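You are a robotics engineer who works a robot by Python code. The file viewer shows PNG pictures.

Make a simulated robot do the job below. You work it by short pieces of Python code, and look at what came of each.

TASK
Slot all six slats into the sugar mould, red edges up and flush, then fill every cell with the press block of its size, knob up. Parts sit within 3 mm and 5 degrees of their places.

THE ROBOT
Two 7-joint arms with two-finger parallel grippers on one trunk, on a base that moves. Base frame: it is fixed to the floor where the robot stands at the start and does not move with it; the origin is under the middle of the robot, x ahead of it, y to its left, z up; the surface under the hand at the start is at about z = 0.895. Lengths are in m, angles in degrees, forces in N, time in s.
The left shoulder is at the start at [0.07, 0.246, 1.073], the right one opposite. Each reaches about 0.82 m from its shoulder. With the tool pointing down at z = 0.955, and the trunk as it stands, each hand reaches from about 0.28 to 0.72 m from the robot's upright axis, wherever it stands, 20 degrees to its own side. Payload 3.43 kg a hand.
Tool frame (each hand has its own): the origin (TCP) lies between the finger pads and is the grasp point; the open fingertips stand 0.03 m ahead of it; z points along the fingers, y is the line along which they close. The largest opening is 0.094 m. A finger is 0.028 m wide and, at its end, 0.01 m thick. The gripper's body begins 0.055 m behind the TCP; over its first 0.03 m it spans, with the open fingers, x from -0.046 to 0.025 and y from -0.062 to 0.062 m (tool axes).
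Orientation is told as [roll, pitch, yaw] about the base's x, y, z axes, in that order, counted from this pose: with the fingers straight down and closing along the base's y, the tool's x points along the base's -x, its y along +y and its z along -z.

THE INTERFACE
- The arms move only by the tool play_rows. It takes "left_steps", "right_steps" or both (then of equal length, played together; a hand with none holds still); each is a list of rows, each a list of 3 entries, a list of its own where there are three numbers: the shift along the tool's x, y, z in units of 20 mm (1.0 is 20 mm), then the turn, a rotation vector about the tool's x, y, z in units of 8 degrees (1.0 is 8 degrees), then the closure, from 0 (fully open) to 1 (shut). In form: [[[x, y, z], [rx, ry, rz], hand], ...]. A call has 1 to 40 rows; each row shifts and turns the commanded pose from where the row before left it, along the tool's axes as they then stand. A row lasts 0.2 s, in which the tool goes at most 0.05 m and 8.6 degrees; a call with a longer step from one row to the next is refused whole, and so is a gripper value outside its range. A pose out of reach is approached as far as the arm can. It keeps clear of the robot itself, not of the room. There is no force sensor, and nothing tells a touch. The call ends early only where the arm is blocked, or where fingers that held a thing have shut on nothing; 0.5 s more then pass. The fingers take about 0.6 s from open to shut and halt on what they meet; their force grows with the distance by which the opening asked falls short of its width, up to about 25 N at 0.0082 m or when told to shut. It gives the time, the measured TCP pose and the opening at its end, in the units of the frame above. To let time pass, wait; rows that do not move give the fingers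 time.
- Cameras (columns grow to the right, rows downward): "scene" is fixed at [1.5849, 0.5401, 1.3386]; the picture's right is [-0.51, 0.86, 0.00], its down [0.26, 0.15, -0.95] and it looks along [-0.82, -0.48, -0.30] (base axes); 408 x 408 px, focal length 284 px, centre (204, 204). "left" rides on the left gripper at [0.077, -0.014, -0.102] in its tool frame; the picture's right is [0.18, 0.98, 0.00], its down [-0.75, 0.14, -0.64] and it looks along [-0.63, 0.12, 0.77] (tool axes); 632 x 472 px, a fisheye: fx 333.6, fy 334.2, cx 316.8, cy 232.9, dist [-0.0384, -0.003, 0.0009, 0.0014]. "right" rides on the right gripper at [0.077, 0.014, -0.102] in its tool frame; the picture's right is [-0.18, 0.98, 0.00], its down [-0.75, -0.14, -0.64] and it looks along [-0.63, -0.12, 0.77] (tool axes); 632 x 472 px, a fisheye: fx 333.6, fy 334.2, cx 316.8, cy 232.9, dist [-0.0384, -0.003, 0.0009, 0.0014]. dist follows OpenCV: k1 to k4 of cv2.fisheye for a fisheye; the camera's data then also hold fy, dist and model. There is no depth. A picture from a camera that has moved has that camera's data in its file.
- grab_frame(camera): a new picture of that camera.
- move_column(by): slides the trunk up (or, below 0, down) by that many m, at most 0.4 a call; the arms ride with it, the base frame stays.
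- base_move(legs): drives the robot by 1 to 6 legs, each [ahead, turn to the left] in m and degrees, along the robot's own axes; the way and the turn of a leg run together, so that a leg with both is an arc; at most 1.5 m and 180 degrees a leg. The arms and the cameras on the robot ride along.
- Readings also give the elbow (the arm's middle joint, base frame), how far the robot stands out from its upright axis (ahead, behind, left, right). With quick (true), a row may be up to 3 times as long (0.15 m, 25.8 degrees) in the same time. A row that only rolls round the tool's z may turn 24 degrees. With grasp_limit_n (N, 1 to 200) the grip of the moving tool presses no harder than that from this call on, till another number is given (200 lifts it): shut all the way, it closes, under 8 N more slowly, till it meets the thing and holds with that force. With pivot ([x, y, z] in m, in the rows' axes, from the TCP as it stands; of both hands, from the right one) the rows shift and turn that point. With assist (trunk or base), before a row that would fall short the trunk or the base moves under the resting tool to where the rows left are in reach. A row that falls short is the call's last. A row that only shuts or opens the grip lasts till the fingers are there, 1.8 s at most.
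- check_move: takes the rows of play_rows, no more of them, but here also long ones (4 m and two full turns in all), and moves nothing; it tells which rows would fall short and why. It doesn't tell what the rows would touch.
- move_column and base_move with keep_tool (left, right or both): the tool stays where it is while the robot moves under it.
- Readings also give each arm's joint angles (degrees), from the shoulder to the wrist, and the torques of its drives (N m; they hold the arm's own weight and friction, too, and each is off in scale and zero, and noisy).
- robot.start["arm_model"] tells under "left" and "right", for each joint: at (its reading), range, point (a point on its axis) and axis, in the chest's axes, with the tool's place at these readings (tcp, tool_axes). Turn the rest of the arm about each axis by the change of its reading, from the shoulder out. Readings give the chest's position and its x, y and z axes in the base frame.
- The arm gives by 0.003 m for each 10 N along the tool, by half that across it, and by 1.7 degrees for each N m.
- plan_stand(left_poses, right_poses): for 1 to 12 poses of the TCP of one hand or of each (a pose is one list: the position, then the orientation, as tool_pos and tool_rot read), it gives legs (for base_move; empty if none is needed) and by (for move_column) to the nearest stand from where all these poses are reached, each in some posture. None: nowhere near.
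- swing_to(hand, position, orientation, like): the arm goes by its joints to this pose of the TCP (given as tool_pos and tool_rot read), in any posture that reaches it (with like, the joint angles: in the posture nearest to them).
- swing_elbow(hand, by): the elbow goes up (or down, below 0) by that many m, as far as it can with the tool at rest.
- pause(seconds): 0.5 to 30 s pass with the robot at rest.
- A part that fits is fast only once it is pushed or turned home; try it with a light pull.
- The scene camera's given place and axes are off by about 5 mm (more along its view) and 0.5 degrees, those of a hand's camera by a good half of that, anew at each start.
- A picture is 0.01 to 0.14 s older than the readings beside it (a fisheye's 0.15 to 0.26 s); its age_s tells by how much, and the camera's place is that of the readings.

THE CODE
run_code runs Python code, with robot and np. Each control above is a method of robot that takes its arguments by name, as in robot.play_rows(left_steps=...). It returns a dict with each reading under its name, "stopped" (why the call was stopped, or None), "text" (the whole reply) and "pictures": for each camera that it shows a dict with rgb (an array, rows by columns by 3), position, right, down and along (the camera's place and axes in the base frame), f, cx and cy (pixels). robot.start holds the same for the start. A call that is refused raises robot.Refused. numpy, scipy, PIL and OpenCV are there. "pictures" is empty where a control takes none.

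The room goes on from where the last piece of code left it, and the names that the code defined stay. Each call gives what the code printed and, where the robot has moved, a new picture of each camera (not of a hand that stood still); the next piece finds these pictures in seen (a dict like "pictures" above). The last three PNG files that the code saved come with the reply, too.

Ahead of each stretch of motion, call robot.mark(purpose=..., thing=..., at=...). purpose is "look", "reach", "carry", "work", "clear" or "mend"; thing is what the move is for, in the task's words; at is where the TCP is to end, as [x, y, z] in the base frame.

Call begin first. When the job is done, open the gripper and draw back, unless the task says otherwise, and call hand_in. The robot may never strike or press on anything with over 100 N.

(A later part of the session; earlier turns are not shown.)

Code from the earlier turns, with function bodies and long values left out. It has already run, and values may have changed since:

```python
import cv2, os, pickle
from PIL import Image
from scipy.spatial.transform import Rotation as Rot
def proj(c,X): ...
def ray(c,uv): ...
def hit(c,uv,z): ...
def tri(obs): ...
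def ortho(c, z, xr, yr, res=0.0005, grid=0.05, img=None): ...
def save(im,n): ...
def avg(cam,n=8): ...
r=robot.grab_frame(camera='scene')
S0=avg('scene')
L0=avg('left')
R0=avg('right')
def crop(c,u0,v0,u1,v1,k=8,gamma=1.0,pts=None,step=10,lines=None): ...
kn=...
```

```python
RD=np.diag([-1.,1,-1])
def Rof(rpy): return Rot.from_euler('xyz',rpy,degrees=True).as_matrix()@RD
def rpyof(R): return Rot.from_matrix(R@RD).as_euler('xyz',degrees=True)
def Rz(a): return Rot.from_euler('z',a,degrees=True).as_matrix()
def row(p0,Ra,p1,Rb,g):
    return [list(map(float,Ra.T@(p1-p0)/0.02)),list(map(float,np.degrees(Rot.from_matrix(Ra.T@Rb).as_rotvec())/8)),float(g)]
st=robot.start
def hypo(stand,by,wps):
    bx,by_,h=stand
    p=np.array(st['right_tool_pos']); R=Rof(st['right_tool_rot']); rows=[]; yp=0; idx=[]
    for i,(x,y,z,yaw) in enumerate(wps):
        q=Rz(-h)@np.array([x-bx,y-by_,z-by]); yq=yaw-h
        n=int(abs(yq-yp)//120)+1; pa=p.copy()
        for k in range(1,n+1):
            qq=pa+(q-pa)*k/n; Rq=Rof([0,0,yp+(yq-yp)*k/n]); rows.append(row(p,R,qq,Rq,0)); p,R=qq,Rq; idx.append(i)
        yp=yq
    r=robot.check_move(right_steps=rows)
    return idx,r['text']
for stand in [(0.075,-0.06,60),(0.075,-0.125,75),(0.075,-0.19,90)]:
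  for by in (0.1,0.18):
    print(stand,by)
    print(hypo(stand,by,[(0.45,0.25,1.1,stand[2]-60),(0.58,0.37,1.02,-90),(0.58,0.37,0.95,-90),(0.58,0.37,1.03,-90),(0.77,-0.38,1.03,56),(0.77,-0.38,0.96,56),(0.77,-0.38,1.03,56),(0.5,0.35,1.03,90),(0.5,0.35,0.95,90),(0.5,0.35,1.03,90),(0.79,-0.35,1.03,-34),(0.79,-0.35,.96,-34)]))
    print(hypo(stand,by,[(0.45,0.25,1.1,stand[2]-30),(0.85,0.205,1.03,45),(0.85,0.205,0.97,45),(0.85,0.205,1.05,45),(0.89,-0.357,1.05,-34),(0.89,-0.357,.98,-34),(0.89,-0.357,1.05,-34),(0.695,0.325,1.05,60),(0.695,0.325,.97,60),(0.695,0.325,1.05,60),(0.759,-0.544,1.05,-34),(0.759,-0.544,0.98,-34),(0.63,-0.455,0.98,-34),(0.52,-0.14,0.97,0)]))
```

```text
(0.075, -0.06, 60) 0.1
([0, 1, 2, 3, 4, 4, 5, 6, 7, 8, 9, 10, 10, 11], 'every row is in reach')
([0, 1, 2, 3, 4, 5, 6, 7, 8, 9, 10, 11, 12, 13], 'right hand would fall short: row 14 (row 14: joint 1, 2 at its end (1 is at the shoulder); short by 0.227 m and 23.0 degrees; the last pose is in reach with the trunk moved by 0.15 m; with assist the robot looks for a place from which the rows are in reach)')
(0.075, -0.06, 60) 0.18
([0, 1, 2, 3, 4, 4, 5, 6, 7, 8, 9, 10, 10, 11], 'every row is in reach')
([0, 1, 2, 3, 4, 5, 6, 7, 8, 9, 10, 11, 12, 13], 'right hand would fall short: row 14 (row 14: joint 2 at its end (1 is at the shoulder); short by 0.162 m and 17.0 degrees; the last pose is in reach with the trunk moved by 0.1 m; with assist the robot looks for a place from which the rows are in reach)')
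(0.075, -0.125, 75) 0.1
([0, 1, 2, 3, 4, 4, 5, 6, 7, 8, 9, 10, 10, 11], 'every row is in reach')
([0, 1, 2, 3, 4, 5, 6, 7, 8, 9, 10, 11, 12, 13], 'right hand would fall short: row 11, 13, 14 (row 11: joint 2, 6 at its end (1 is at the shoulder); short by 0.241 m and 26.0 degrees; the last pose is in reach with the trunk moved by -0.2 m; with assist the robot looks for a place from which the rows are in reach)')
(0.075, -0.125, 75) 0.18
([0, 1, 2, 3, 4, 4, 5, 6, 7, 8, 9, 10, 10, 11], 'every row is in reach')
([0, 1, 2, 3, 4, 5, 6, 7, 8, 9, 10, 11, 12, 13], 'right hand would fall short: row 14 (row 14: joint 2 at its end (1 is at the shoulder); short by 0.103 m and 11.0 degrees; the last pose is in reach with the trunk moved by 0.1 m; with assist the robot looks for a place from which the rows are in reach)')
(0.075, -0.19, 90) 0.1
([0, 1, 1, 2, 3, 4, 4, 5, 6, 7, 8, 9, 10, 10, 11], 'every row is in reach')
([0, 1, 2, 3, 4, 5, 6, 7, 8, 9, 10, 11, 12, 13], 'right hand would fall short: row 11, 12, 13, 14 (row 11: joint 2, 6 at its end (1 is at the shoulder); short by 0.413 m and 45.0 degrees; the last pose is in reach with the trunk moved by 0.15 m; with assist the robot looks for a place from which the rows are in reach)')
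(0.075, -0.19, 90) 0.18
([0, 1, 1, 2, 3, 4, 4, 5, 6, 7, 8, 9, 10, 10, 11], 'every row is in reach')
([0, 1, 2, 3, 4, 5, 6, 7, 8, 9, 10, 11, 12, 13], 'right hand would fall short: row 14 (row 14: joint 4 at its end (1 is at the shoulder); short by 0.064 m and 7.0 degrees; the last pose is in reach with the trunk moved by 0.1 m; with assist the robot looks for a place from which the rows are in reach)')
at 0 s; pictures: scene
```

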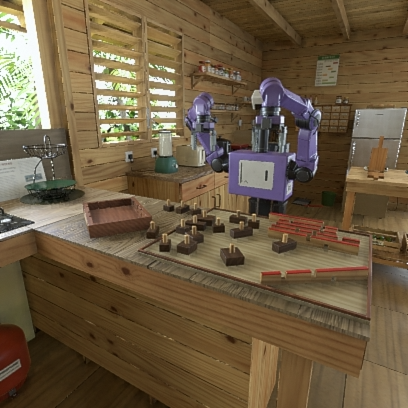

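```python
AM=st['arm_model']['right']
def fk(q,am=AM):
    R=np.eye(3); t=np.zeros(3); pts=[]; axs=[]
    for i in range(7):
        a=np.array(am['axis'][i]); a=a/np.linalg.norm(a); p=np.array(am['point'][i])
        pts.append(R@p+t); axs.append(R@a)
        Ri=Rot.from_rotvec(a*np.radians(q[i]-am['at'][i])).as_matrix()
        t=R@(p-Ri@p)+t; R=R@Ri
    return R@np.array(am['tcp'])+t, R@np.array(am['tool_axes']).T, np.array(pts), np.array(axs)
LIM=np.array(AM['range'])
def ikstep(q,p,R,it=30):
    q=np.array(q,float)
    for _ in range(it):
        t,Rc,pts,axs=fk(q)
        e=np.r_[p-t,0.3*Rot.from_matrix(R@Rc.T).as_rotvec()]
        if np.linalg.norm(e)<2e-4: break
        J=np.r_[np.cross(axs,t-pts).T,0.3*axs.T]
        free=np.ones(7)
        for k in range(3):
            Jf=J*free; dq=Jf.T@np.linalg.solve(Jf@Jf.T+1e-4*np.eye(6),e)
            bad=((q<=LIM[:,0]+1e-6)&(dq<0))|((q>=LIM[:,1]-1e-6)&(dq>0))
            if not bad.any(): break
            free[bad]=0
        dq=np.degrees(dq); dq*=min(1,8/np.abs(dq).max())
        q=np.clip(q+dq,LIM[:,0],LIM[:,1])
    return q,np.linalg.norm(e),pts[3]
def simpath(stand,by,wps,q=None):
    bx,by_,h=stand
    q=np.array(AM['at']) if q is None else q
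    p,R,_,_=fk(q); yp=rpyof(R)[2]
    for (x,y,z,yaw) in wps:
        t=Rz(-h)@np.array([x-bx,y-by_,z-by-1.072]); yq=yaw-h
        n=int(max(np.linalg.norm(t-p)/0.02,abs(yq-yp)/5))+1; zmin=9; em=0; dm=0
        for k in range(1,n+1):
            q0=q; q,e,el=ikstep(q,p+(t-p)*k/n,Rof([0,0,yp+(yq-yp)*k/n])); zmin=min(zmin,el[2]); em=max(em,e); dm=max(dm,np.abs(q-q0).max())
        print((x,y,z,yaw),np.round(q).astype(int),'err %.3f elbow zmin %.2f dq %.0f'%(em,zmin+1.072+by,dm)); p,yp=t,yq
    return q
print(robot.check_move(right_steps=[[[0,0,1],[0,0,0],0]]))
for stand,by in [((0.075,-0.06,60),0.1),((0.075,-0.06,60),0.18),((0.075,-0.03,50),0.15),((0.075,-0.06,60),0.0)]:
    print(stand,by)
    simpath(stand,by,[(0.58,0.37,1.02,-90),(0.58,0.37,0.95,-90),(0.58,0.37,1.03,-90),(0.78,0.05,1.03,-20),(0.77,-0.38,1.03,56),(0.77,-0.38,0.96,56),(0.78,0.05,1.03,70),(0.5,0.35,1.03,90),(0.5,0.35,0.95,90),(0.78,0.05,1.03,30),(0.79,-0.35,1.03,-34),(0.72,-0.47,.96,-34),(0.759,-0.544,0.98,-34),(0.63,-0.455,0.98,-34),(0.76,-0.27,0.98,-34),(0.61,-0.03,0.98,0),(0.54,0.09,0.98,0)])
```

```text
{'stopped': None, 'text': 'every row is in reach', 'every row is in reach': '', 'pictures': {}}
(0.075, -0.06, 60) 0.1
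(0.58, 0.37, 1.02, -90) [129  -3   0  66  24 -75 172] err 0.000 elbow zmin 1.33 dq 9
(0.58, 0.37, 0.95, -90) [122  -4  -1  66  22 -66 169] err 0.000 elbow zmin 1.30 dq 2
(0.58, 0.37, 1.03, -90) [130  -4  -1  65  25 -76 172] err 0.000 elbow zmin 1.31 dq 2
(0.78, 0.05, 1.03, -20) [161  41 -20  88 -13 -71  81] err 0.000 elbow zmin 1.35 dq 6
(0.77, -0.38, 1.03, 56) [170  42 -91  80  32 -70 -74] err 0.000 elbow zmin 1.36 dq 10
(0.77, -0.38, 0.96, 56) [169  49 -89  80  30 -60 -78] err 0.000 elbow zmin 1.34 dq 3
(0.78, 0.05, 1.03, 70) [143  14 -41  88  35 -66 -42] err 0.000 elbow zmin 1.34 dq 3
(0.5, 0.35, 1.03, 90) [141 -21  -8  83  44 -71 -16] err 0.000 elbow zmin 1.36 dq 3
(0.5, 0.35, 0.95, 90) [132 -22  -9  84  43 -60 -21] err 0.000 elbow zmin 1.33 dq 2
(0.78, 0.05, 1.03, 30) [139   9 -46  88  46 -69  -8] err 0.000 elbow zmin 1.34 dq 3
(0.79, -0.35, 1.03, -34) [151  41 -89  79  53 -75  11] err 0.000 elbow zmin 1.35 dq 3
(0.72, -0.47, 0.96, -34) [ 161   56 -105   76   56  -68   -9] err 0.000 elbow zmin 1.31 dq 3
(0.759, -0.544, 0.98, -34) [ 170   76 -130   41   78  -92    3] err 0.000 elbow zmin 1.22 dq 13
(0.63, -0.455, 0.98, -34) [ 153   46 -109   99   68  -66  -28] err 0.000 elbow zmin 1.25 dq 12
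(0.76, -0.27, 0.98, -34) [137  31 -79  97  64 -65   3] err 0.000 elbow zmin 1.34 dq 3
(0.61, -0.03, 0.98, 0) [145 -13 -51 134  67 -52 -12] err 0.000 elbow zmin 1.35 dq 4
(0.54, 0.09, 0.98, 0) [155 -23 -25 134  61 -49  17] err 0.000 elbow zmin 1.39 dq 5
(0.075, -0.06, 60) 0.18
(0.58, 0.37, 1.02, -90) [121   0   4  66  14 -65 172] err 0.000 elbow zmin 1.38 dq 9
(0.58, 0.37, 0.95, -90) [112  -1   3  62  12 -59 170] err 0.000 elbow zmin 1.33 dq 2
(0.58, 0.37, 1.03, -90) [122  -1   3  66  15 -66 172] err 0.000 elbow zmin 1.34 dq 2
(0.78, 0.05, 1.03, -20) [153  48 -15  88 -24 -62  83] err 0.000 elbow zmin 1.39 dq 5
(0.77, -0.38, 1.03, 56) [170  50 -89  80  28 -59 -77] err 0.000 elbow zmin 1.40 dq 10
(0.77, -0.38, 0.96, 56) [168  59 -87  77  26 -51 -80] err 0.000 elbow zmin 1.37 dq 2
(0.78, 0.05, 1.03, 70) [138  22 -33  88  25 -54 -42] err 0.000 elbow zmin 1.38 dq 3
(0.5, 0.35, 1.03, 90) [132 -16  -3  84  33 -57 -16] err 0.000 elbow zmin 1.42 dq 3
(0.5, 0.35, 0.95, 90) [121 -17  -4  80  31 -49 -19] err 0.000 elbow zmin 1.37 dq 2
(0.78, 0.05, 1.03, 30) [134  17 -38  88  38 -56  -9] err 0.000 elbow zmin 1.38 dq 3
(0.79, -0.35, 1.03, -34) [148  49 -82  79  50 -64   7] err 0.000 elbow zmin 1.39 dq 3
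(0.72, -0.47, 0.96, -34) [ 158   65 -100   73   57  -60  -13] err 0.000 elbow zmin 1.34 dq 3
(0.759, -0.544, 0.98, -34) [ 164   85 -126   36   80  -86    1] err 0.000 elbow zmin 1.26 dq 12
(0.63, -0.455, 0.98, -34) [ 161   54 -106   97   62  -52  -31] err 0.000 elbow zmin 1.29 dq 13
(0.76, -0.27, 0.98, -34) [140  41 -70  95  53 -50   2] err 0.000 elbow zmin 1.40 dq 3
(0.61, -0.03, 0.98, 0) [146   9 -39 132  50 -25 -14] err 0.000 elbow zmin 1.41 dq 4
(0.54, 0.09, 0.98, 0) [144  -9 -19 131  58 -28   9] err 0.000 elbow zmin 1.47 dq 4
(0.075, -0.03, 50) 0.15
(0.58, 0.37, 1.02, -90) [121 -10   6  59  20 -72 172] err 0.000 elbow zmin 1.34 dq 10
(0.58, 0.37, 0.95, -90) [112 -11   5  56  18 -65 170] err 0.000 elbow zmin 1.30 dq 2
(0.58, 0.37, 1.03, -90) [122 -10   6  59  21 -74 172] err 0.000 elbow zmin 1.31 dq 2
(0.78, 0.05, 1.03, -20) [143  38  -4  83 -15 -66  79] err 0.000 elbow zmin 1.36 dq 6
(0.77, -0.38, 1.03, 56) [170  47 -72  78  13 -63 -65] err 0.000 elbow zmin 1.38 dq 10
(0.77, -0.38, 0.96, 56) [166  56 -69  76  10 -55 -67] err 0.000 elbow zmin 1.36 dq 2
(0.78, 0.05, 1.03, 70) [139  20 -21  83  15 -60 -32] err 0.000 elbow zmin 1.36 dq 3
(0.5, 0.35, 1.03, 90) [134 -17   9  79  24 -63  -8] err 0.000 elbow zmin 1.39 dq 3
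(0.5, 0.35, 0.95, 90) [124 -19   6  76  21 -54 -11] err 0.000 elbow zmin 1.35 dq 2
(0.78, 0.05, 1.03, 30) [136  14 -27  83  28 -61   0] err 0.000 elbow zmin 1.36 dq 3
(0.79, -0.35, 1.03, -34) [148  42 -69  77  38 -66  17] err 0.000 elbow zmin 1.38 dq 3
(0.72, -0.47, 0.96, -34) [157  57 -84  74  39 -59  -2] err 0.000 elbow zmin 1.34 dq 3
(0.759, -0.544, 0.98, -34) [161  76 -92  37  45 -82   9] err 0.000 elbow zmin 1.26 dq 10
(0.63, -0.455, 0.98, -34) [163  45 -93  98  43 -50 -19] err 0.000 elbow zmin 1.29 dq 13
(0.76, -0.27, 0.98, -34) [141  34 -61  93  42 -52  12] err 0.000 elbow zmin 1.39 dq 3
(0.61, -0.03, 0.98, 0) [150   2 -31 129  39 -31   1] err 0.000 elbow zmin 1.40 dq 4
(0.54, 0.09, 0.98, 0) [150 -14 -11 129  48 -33  20] err 0.000 elbow zmin 1.45 dq 3
(0.075, -0.06, 60) 0.0
(0.58, 0.37, 1.02, -90) [135 -11 -13  59  45 -93 172] err 0.000 elbow zmin 1.25 dq 13
(0.58, 0.37, 0.95, -90) [131 -13 -14  65  43 -81 166] err 0.000 elbow zmin 1.24 dq 3
(0.58, 0.37, 1.03, -90) [135 -12 -16  58  49 -95 172] err 0.000 elbow zmin 1.24 dq 4
(0.78, 0.05, 1.03, -20) [160  23 -31  82  15 -82  70] err 0.000 elbow zmin 1.26 dq 7
(0.77, -0.38, 1.03, 56) [170  35 -94  73  38 -87 -68] err 0.000 elbow zmin 1.29 dq 8
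(0.77, -0.38, 0.96, 56) [168  39 -93  79  36 -75 -74] err 0.000 elbow zmin 1.27 dq 3
(0.78, 0.05, 1.03, 70) [146   6 -49  82  47 -85 -39] err 0.000 elbow zmin 1.28 dq 3
(0.5, 0.35, 1.03, 90) [148 -23 -13  77  53 -89 -10] err 0.000 elbow zmin 1.28 dq 3
(0.5, 0.35, 0.95, 90) [142 -23 -10  83  48 -75 -16] err 0.000 elbow zmin 1.27 dq 3
(0.78, 0.05, 1.03, 30) [147   7 -49  82  46 -85   2] err 0.000 elbow zmin 1.27 dq 2
(0.79, -0.35, 1.03, -34) [160  35 -93  72  48 -89  22] err 0.000 elbow zmin 1.28 dq 3
(0.72, -0.47, 0.96, -34) [ 170   45 -109   75   48  -79    1] err 0.000 elbow zmin 1.26 dq 3
(0.759, -0.544, 0.98, -34) [ 170   73 -147   34   98 -112   12] err 0.000 elbow zmin 1.15 dq 25
(0.63, -0.455, 0.98, -34) [ 133   45 -117   96   92  -97  -22] err 0.000 elbow zmin 1.16 dq 15
(0.76, -0.27, 0.98, -34) [123  23 -95  94  90 -96   7] err 0.000 elbow zmin 1.21 dq 3
(0.61, -0.03, 0.98, 0) [154 -23 -59 131  60 -72   3] err 0.000 elbow zmin 1.21 dq 16
(0.54, 0.09, 0.98, 0) [170 -23 -26 129  49 -66  35] err 0.005 elbow zmin 1.32 dq 6
at 0 s; pictures: scene
```

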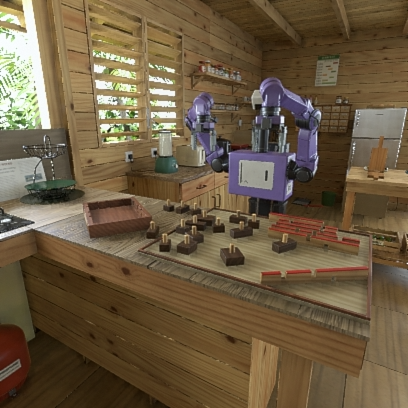

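```python
VIEWS=[]  # right camera views
def keep(c,name,r=None):
    c['name']=name
    if r is not None: c['tp']=np.array(r['right_tool_pos']); c['tR']=Rof(r['right_tool_rot'])
    VIEWS.append(c); return c
keep(R0,'R0',st)
robot.mark(purpose='reach',thing='first slat (stand from which slats and mould are in reach)',at=[0.466,0.163,1.352])
r=robot.move_column(by=0.14); print(r['text'])
R1=keep(avg('right'),'R1',r); L1=avg('left')
r=robot.base_move(legs=[[0.075,0]]); print(r['text'])
R2=keep(avg('right'),'R2',r); L2=avg('left')
save(ortho(R2,0.95,(0.3,1.0),(-0.7,0.45),0.0008),'r.png')
save(ortho(L2,0.94,(0.3,1.0),(-0.6,0.65),0.0008),'l.png')
```

```text
t: 2.4
left_tool_pos: [0.5135, 0.1854, 1.3789]
left_tool_rot: [0.0, 0.0, 0.0]
left_opening: 0.0942
left_joint angles: [159.4, 4.2, 18.6, 60.0, 34.4, -126.7, 58.9]
left_joint torques: [12.62, -0.94, 1.53, -7.74, 0.16, -0.07, 0.13]
left_elbow: [0.1973, 0.2607, 1.4749]
right_tool_pos: [0.3837, -0.1814, 1.3516]
right_tool_rot: [0.1, 0.0, -0.1]
right_opening: 0.094
right_joint angles: [169.6, 34.4, 47.2, 97.3, 12.5, -124.9, 86.8]
right_joint torques: [9.06, -3.32, 2.99, -8.8, 0.17, -0.06, 0.17]
right_elbow: [0.1368, -0.3896, 1.4584]
trunk travel left (down, up): [-0.793, 0.047]
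robot x, y, heading: [-0.0026, -0.0005, -0.0]
stands out: [0.572, 0.272, 0.322, 0.472]
chest position: [0.0007, 0.0004, 1.2143]
chest axes: [[1.0, 0.0, -0.0004], [0.0, 1.0, 0.0], [0.0004, 0.0, 1.0]]
t: 4.4
left_tool_pos: [0.5866, 0.1862, 1.3789]
left_tool_rot: [0.0, -0.1, 0.1]
left_opening: 0.0942
left_joint angles: [159.5, 4.2, 18.6, 59.9, 34.5, -126.7, 59.0]
left_joint torques: [11.85, -0.25, 1.53, -7.25, 0.04, 0.04, 0.07]
left_elbow: [0.273, 0.2566, 1.4724]
right_tool_pos: [0.4577, -0.1816, 1.352]
right_tool_rot: [0.1, -0.1, 0.2]
right_opening: 0.094
right_joint angles: [169.6, 34.4, 47.2, 97.2, 12.6, -124.9, 86.8]
right_joint torques: [8.47, -2.65, 2.85, -8.05, 0.09, 0.03, 0.13]
right_elbow: [0.2124, -0.392, 1.4566]
trunk travel left (down, up): [-0.793, 0.047]
robot x, y, heading: [0.078, -0.0007, -0.0]
stands out: [0.57, 0.272, 0.322, 0.472]
chest position: [0.0747, -0.0002, 1.2128]
chest axes: [[1.0, 0.0022, 0.0006], [-0.0022, 1.0, 0.0001], [-0.0006, -0.0001, 1.0]]
at 4 s; pictures: scene, right, left, r.png, l.png
```

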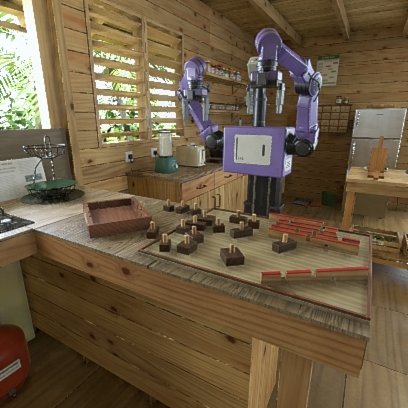

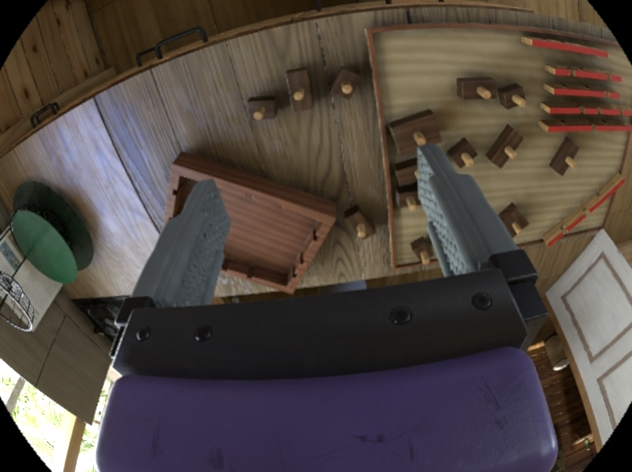

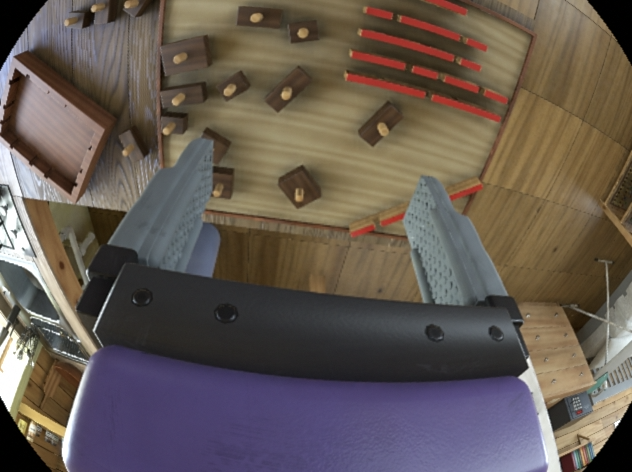

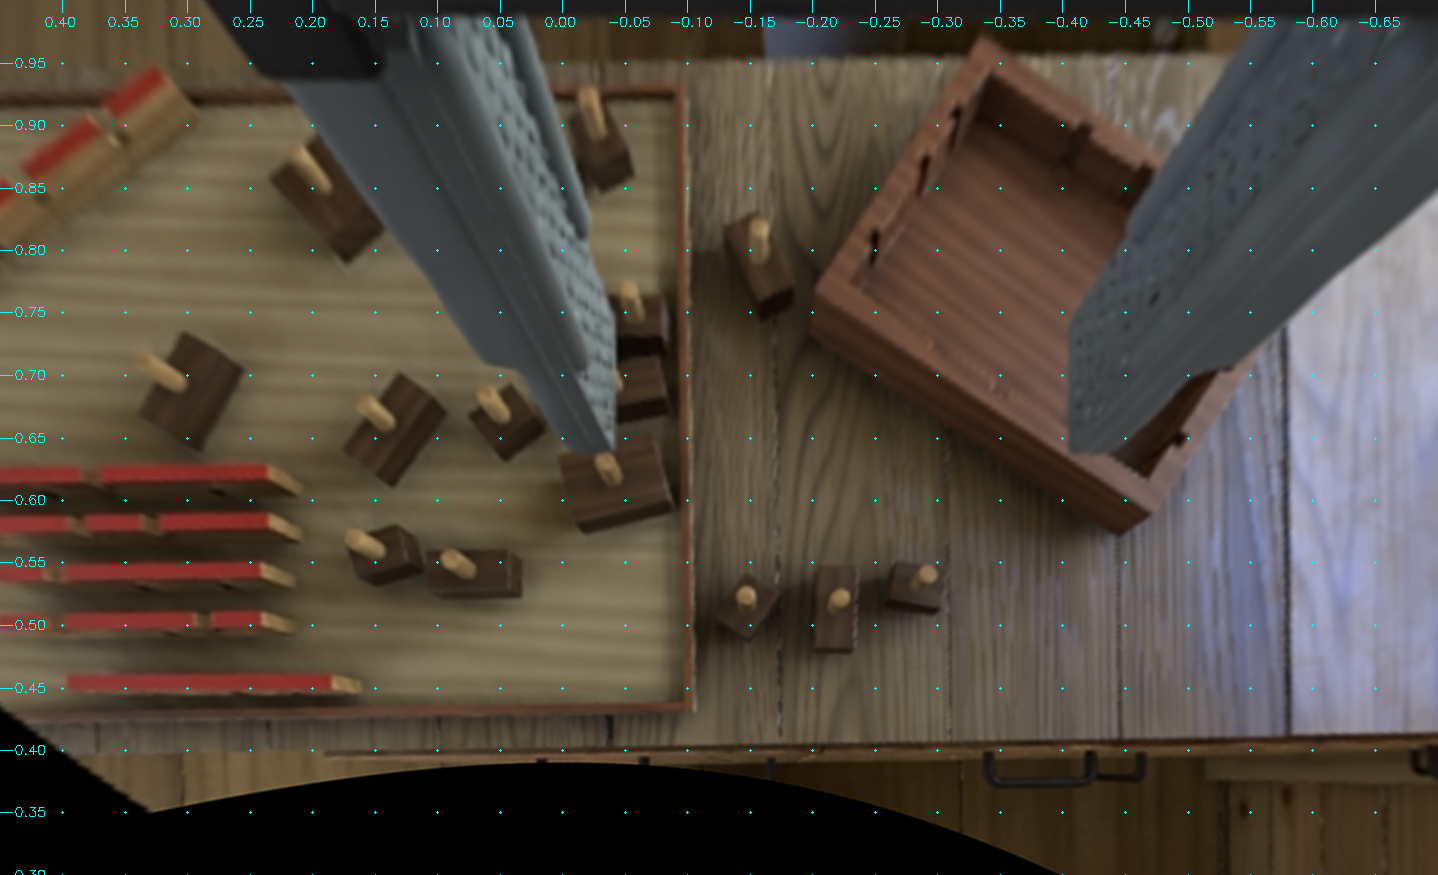

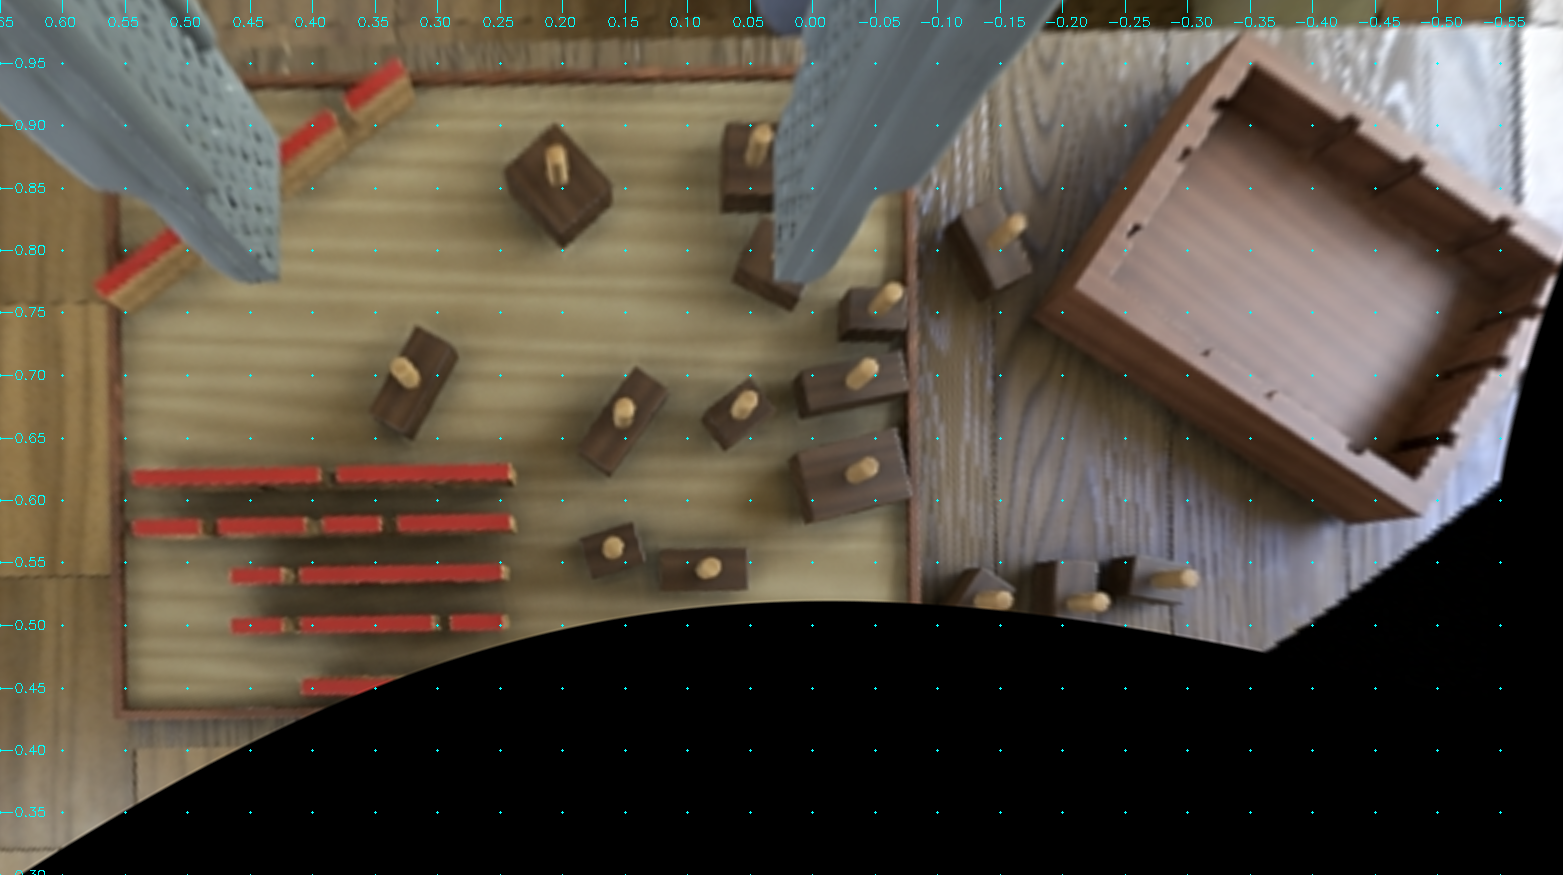

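```python
r=robot.base_move(legs=[[0,48]]); print(r['text'])
R3=keep(avg('right'),'R3',r); L3=avg('left')
save(ortho(R3,0.94,(0.38,1.0),(-0.3,0.62),0.0006),'r.png')
save(crop(R0,555,85,632,215,9,0.7),'l.png')
```

```text
t: 7.1
left_tool_pos: [0.2905, 0.5001, 1.3789]
left_tool_rot: [0.0, 0.1, 47.1]
left_opening: 0.0942
left_joint angles: [159.5, 4.2, 18.6, 60.0, 34.5, -126.7, 59.0]
left_joint torques: [11.73, -0.76, 1.61, -7.77, 0.07, -0.05, 0.11]
left_elbow: [0.0221, 0.322, 1.4757]
right_tool_pos: [0.4713, 0.1568, 1.3524]
right_tool_rot: [0.0, -0.1, 47.2]
right_opening: 0.094
right_joint angles: [169.6, 34.3, 47.1, 97.2, 12.6, -125.0, 86.8]
right_joint torques: [8.96, -2.77, 2.87, -7.79, 0.14, -0.06, 0.1]
right_elbow: [0.4562, -0.1688, 1.4578]
trunk travel left (down, up): [-0.793, 0.047]
robot x, y, heading: [0.0748, -0.0025, 46.9]
stands out: [0.571, 0.272, 0.321, 0.472]
chest position: [0.0761, 0.0001, 1.2135]
chest axes: [[0.681, 0.7323, -0.0001], [-0.7323, 0.681, 0.0006], [0.0006, -0.0003, 1.0]]
at 7 s; pictures: scene, right, left, r.png, l.png
```

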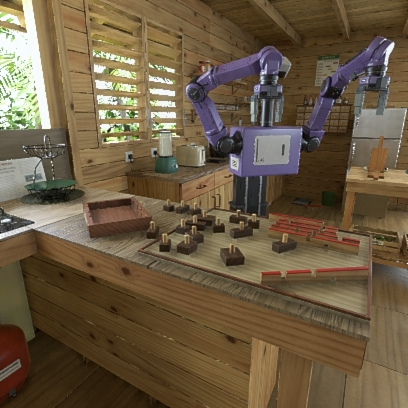

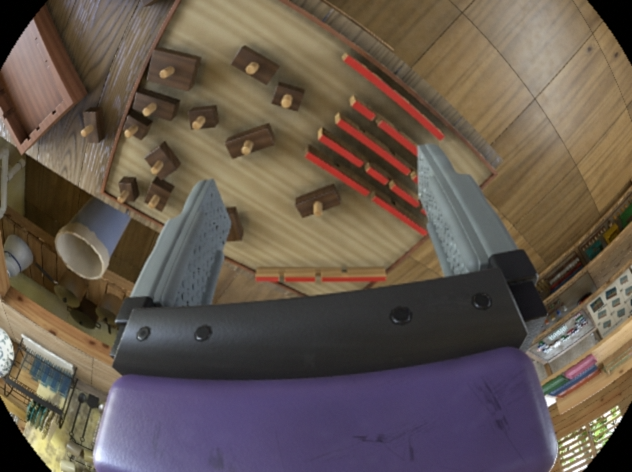

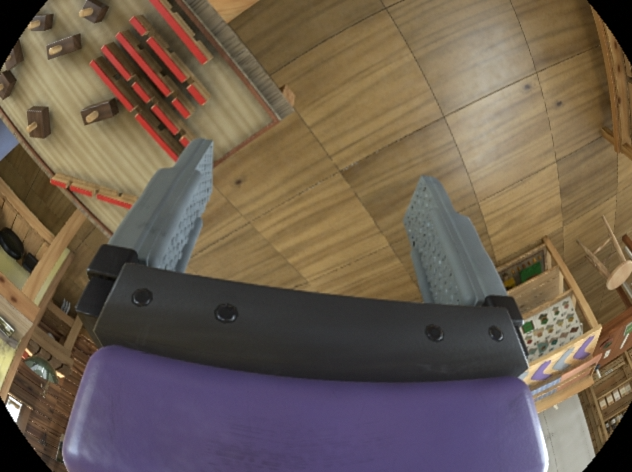

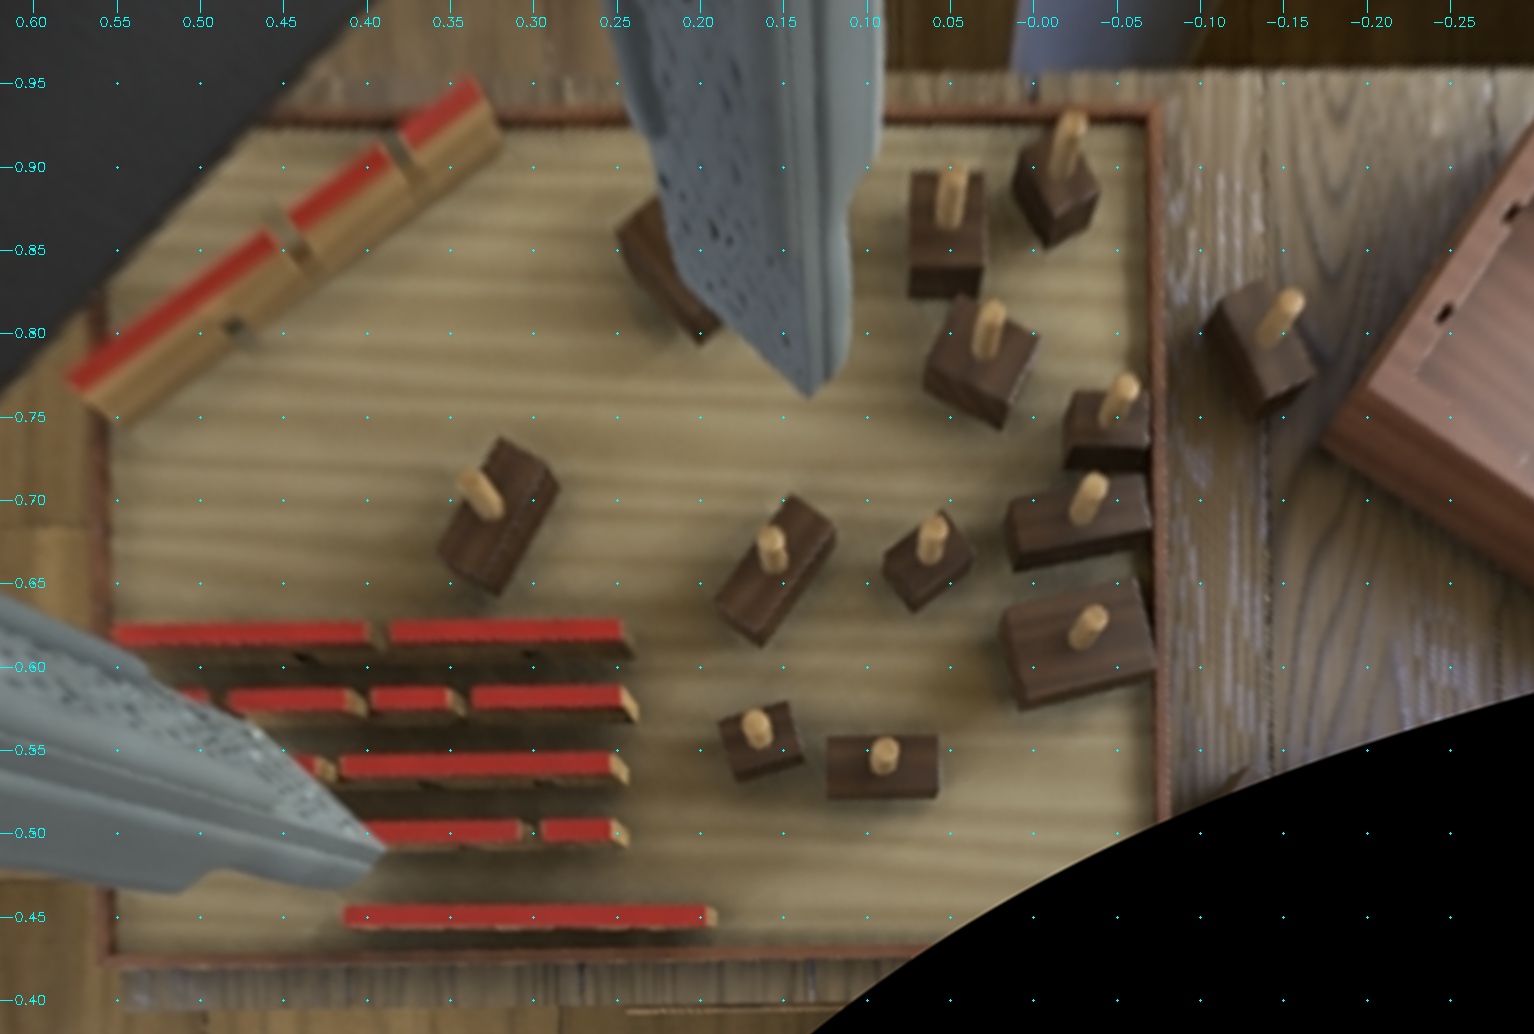

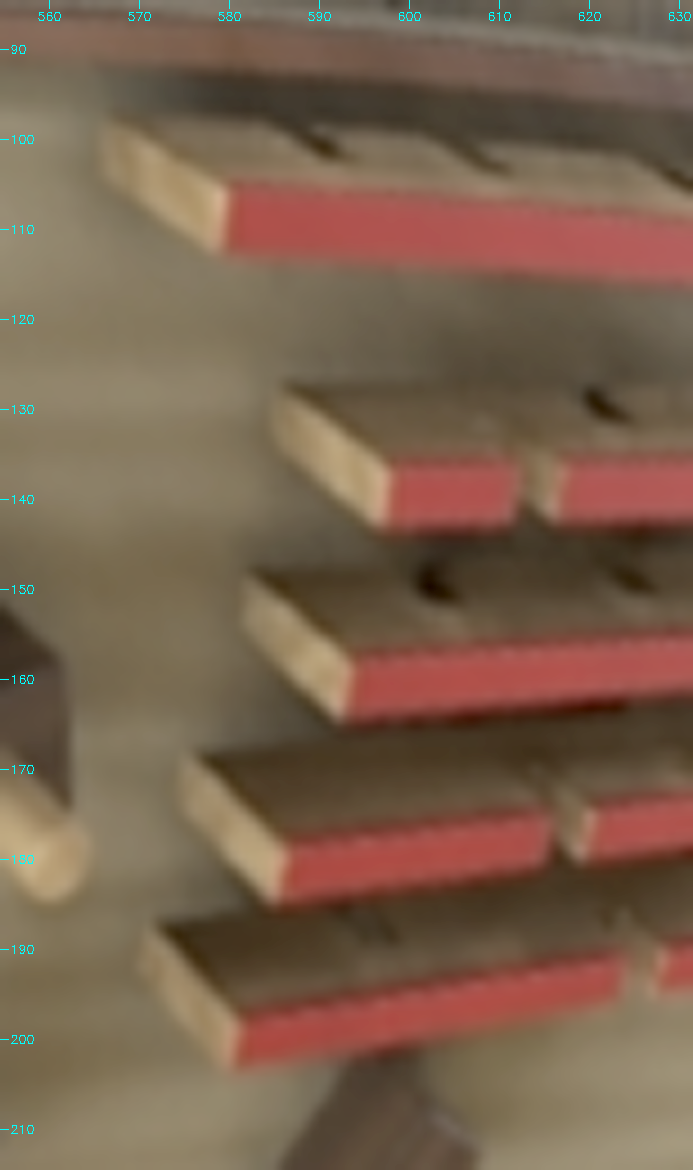

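```python
def plane(c,o,ea,eb,ar,br,res=0.0003,gamma=0.7,tick=0.01):
    # columns along ea, rows (upward) along eb
    a=np.arange(ar[0],ar[1],res); b=np.arange(br[1],br[0],-res)
    X=np.array(o)+a[None,:,None]*np.array(ea)+b[:,None,None]*np.array(eb)
    uv=proj(c,X).astype(np.float32)
    im=cv2.remap(c['rgb'],uv[...,0],uv[...,1],cv2.INTER_CUBIC)
    im=np.ascontiguousarray((255*(im/255.)**gamma).astype(np.uint8))
    if tick:
        for t in range(int(np.ceil(ar[0]/tick)),int(ar[1]/tick)+1):
            q=int(round((t*tick-ar[0])/res)); cv2.line(im,(q,0),(q,6),(0,255,255),1)
            if t%2==0: cv2.putText(im,'%d'%round(t*tick*1000),(q-10,18),0,0.38,(0,255,255),1)
        for t in range(int(np.ceil(br[0]/tick)),int(br[1]/tick)+1):
            q=int(round((br[1]-t*tick)/res)); cv2.line(im,(0,q),(6,q),(0,255,255),1)
            if t%2==0: cv2.putText(im,'%d'%round(t*tick*1000),(8,q+4),0,0.38,(0,255,255),1)
    return im
rows_=[]
for x in (0.445,0.496,0.536,0.576,0.616):
    rows_.append(np.hstack([plane(c,[x,0,0],[0,1,0],[0,0,1],(0.18,0.57),(0.885,0.965),0.0005) for c in (L3,R1)]))
save(np.vstack(rows_),'l.png')
MC=np.array([0.763,-0.400,0.952]); ma=np.radians(55.5); EU=np.array([np.cos(ma),np.sin(ma),0]); EV=np.array([-np.sin(ma),np.cos(ma),0])
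save(np.vstack([np.hstack([plane(c,MC,EU,EV,(-0.19,0.19),(-0.145,0.145),0.0005) for c in cc]) for cc in ((L2,R2),(L1,S0))]),'r.png')
```

```text
at 7 s; pictures: l.png, r.png
```

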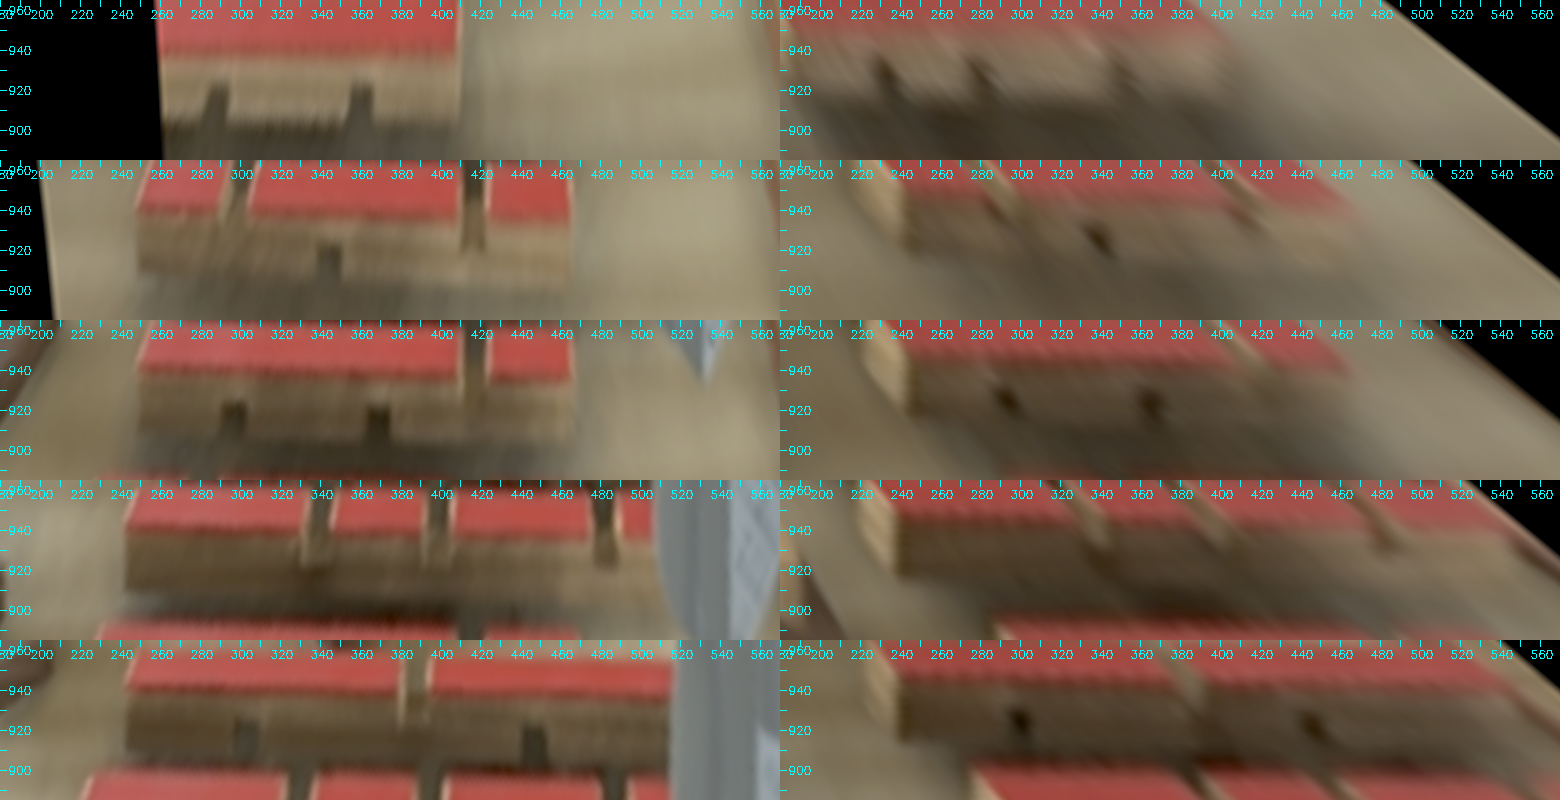

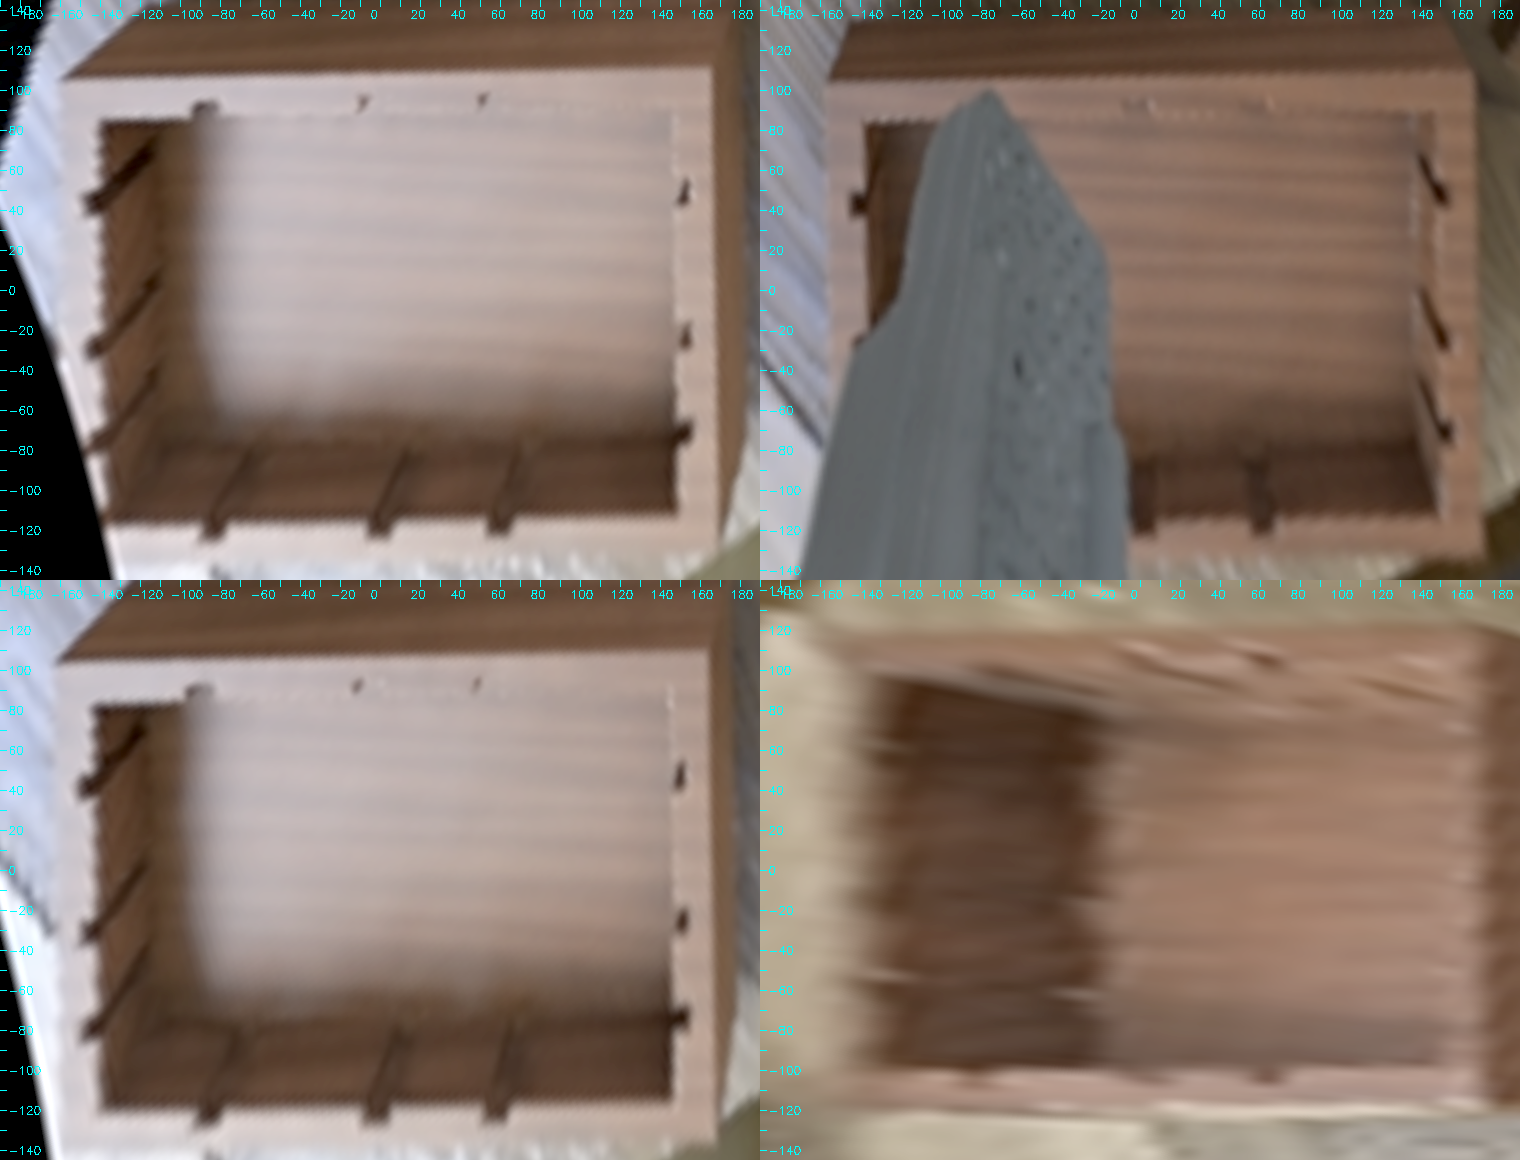

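```python
CMD={'p':np.array(r['right_tool_pos']),'e':np.array([0,0,47.15]),'g':0.0}
def G(op): return float(np.clip(1-op/0.094,0,1))
def plan(wps,v=0.04,w=8.0,blend=0.04,acc=3,vend=None):
    # wps: list of (pos, rpy or yaw, closure); corners rounded
    K=[np.r_[CMD['p'],CMD['e'],CMD['g']]]
    for p,e,g in wps:
        e=np.array([0,0,e],float) if np.isscalar(e) else np.array(e,float)
        K.append(np.r_[p,e,g])
    K=np.array(K,float); pts=[K[0]]
    for i in range(1,len(K)-1):
        a=np.linalg.norm(K[i,:3]-K[i-1,:3]); b=np.linalg.norm(K[i+1,:3]-K[i,:3])
        bl=blend[i-1] if isinstance(blend,(list,tuple)) else blend
        ba,bb=(bl if isinstance(bl,tuple) else (bl,bl))
        A=K[i]+(K[i-1]-K[i])*min(.5,ba/max(a,1e-6)); B=K[i]+(K[i+1]-K[i])*min(.5,bb/max(b,1e-6))
        for t in np.linspace(0,1,12): pts.append((1-t)**2*A+2*t*(1-t)*K[i]+t*t*B)
    pts.append(K[-1]); pts=np.array(pts); d=np.diff(pts,axis=0)
    cost=np.maximum.reduce([np.linalg.norm(d[:,:3],axis=1)/v,np.linalg.norm(d[:,3:6],axis=1)/w,np.abs(d[:,6])/0.33])+1e-9
    S=np.r_[0,np.cumsum(cost)]
    n=1
    while True:
        k=np.arange(n); prof=np.minimum(1,np.minimum((k+1)/acc,(n-k)/acc))
        if prof.sum()>=S[-1]: break
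        n+=1
    s=np.cumsum(prof)/prof.sum()*S[-1]
    return np.stack([np.interp(s,S,pts[:,j]) for j in range(7)],1)
def torows(T):
    p=CMD['p']; R=Rof(CMD['e']); rows=[]
    for t in T:
        Rn=Rof(t[3:6]); rows.append(row(p,R,t[:3],Rn,np.clip(t[6],0,1))); p,R=t[:3],Rn
    return rows
def brief(r):
    print('t',r['t'],'stopped',r['stopped'],'| pos',r['right_tool_pos'],'rot',r['right_tool_rot'],'open',r['right_opening'],'| cmd',CMD['p'],np.round(CMD['e'],2),'\n   q',r['right_joint angles'],'tau',r['right_joint torques'],'elb z',r['right_elbow'][2],'chest z',r['chest position'][2])
LAST={}
def play(T,check=True,**kw):
    assert len(T)<=40,len(T)
    rows=torows(T)
    if check:
        t=robot.check_move(right_steps=rows)['text']
        if 'every row is in reach' not in t: raise RuntimeError(t)
    r=robot.play_rows(right_steps=rows,**kw)
    CMD['p']=T[-1,:3].copy(); CMD['e']=T[-1,3:6].copy(); CMD['g']=float(T[-1,6]); LAST['r']=r
    brief(r)
    if r['stopped']: print(r['text']); raise RuntimeError('stopped')
    return r
def go(wps,kw={},**k): return play(plan(wps,**k),**kw)
def snap(name,n=6):
    for _ in range(3): robot.grab_frame(camera='right')
    c=keep(avg('right',n),name,LAST['r']); c['cp']=CMD['p'].copy(); c['ce']=CMD['e'].copy(); c['op']=LAST['r']['right_opening']; return c
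def chk(wps):
    T=[]; 
    for p,e,g in wps: T.append(np.r_[p,0,0,e,g])
    return robot.check_move(right_steps=torows(np.array(T)))['text']
print(chk([([0.58,0.292,1.13],90,0),([0.58,0.37,0.945],90,0),([0.58,0.37,1.05],90,0),([0.76,0.1,1.1],-10,0),([0.82,-0.3,1.12],-123.6,0),([0.8,-0.39,0.96],-123.6,0),([0.8,-0.39,1.1],-123.6,0),([0.74,0.05,1.1],-20,0),([0.5,0.37,1.05],90,0),([0.5,0.37,0.945],90,0),([0.5,0.37,1.05],90,0),([0.74,0.05,1.1],110,0),([0.8,-0.35,1.05],146.4,0),([0.8,-0.35,0.96],146.4,0)]))
robot.mark(purpose='reach',thing='first long slat',at=[0.58,0.37,0.945])
r=go([([0.58,0.292,1.13],90,0)])
R4=snap('R4')
save(ortho(R4,0.94,(0.40,0.75),(0.18,0.60),0.0003),'r.png')
```

```text
every row is in reach
t 9.6 stopped None | pos [0.5784, 0.2928, 1.1297] rot [0.2, 0.1, 89.9] open 0.094 | cmd [0.58  0.292 1.13 ] [ 0.  0. 90.] 
   q [119.9, 33.4, 65.3, 84.0, -31.9, -104.2, 34.3] tau [15.95, -1.94, 6.24, -5.2, 0.04, 0.05, 0.05] elb z 1.3298 chest z 1.2135
at 10 s; pictures: scene, right, r.png
```

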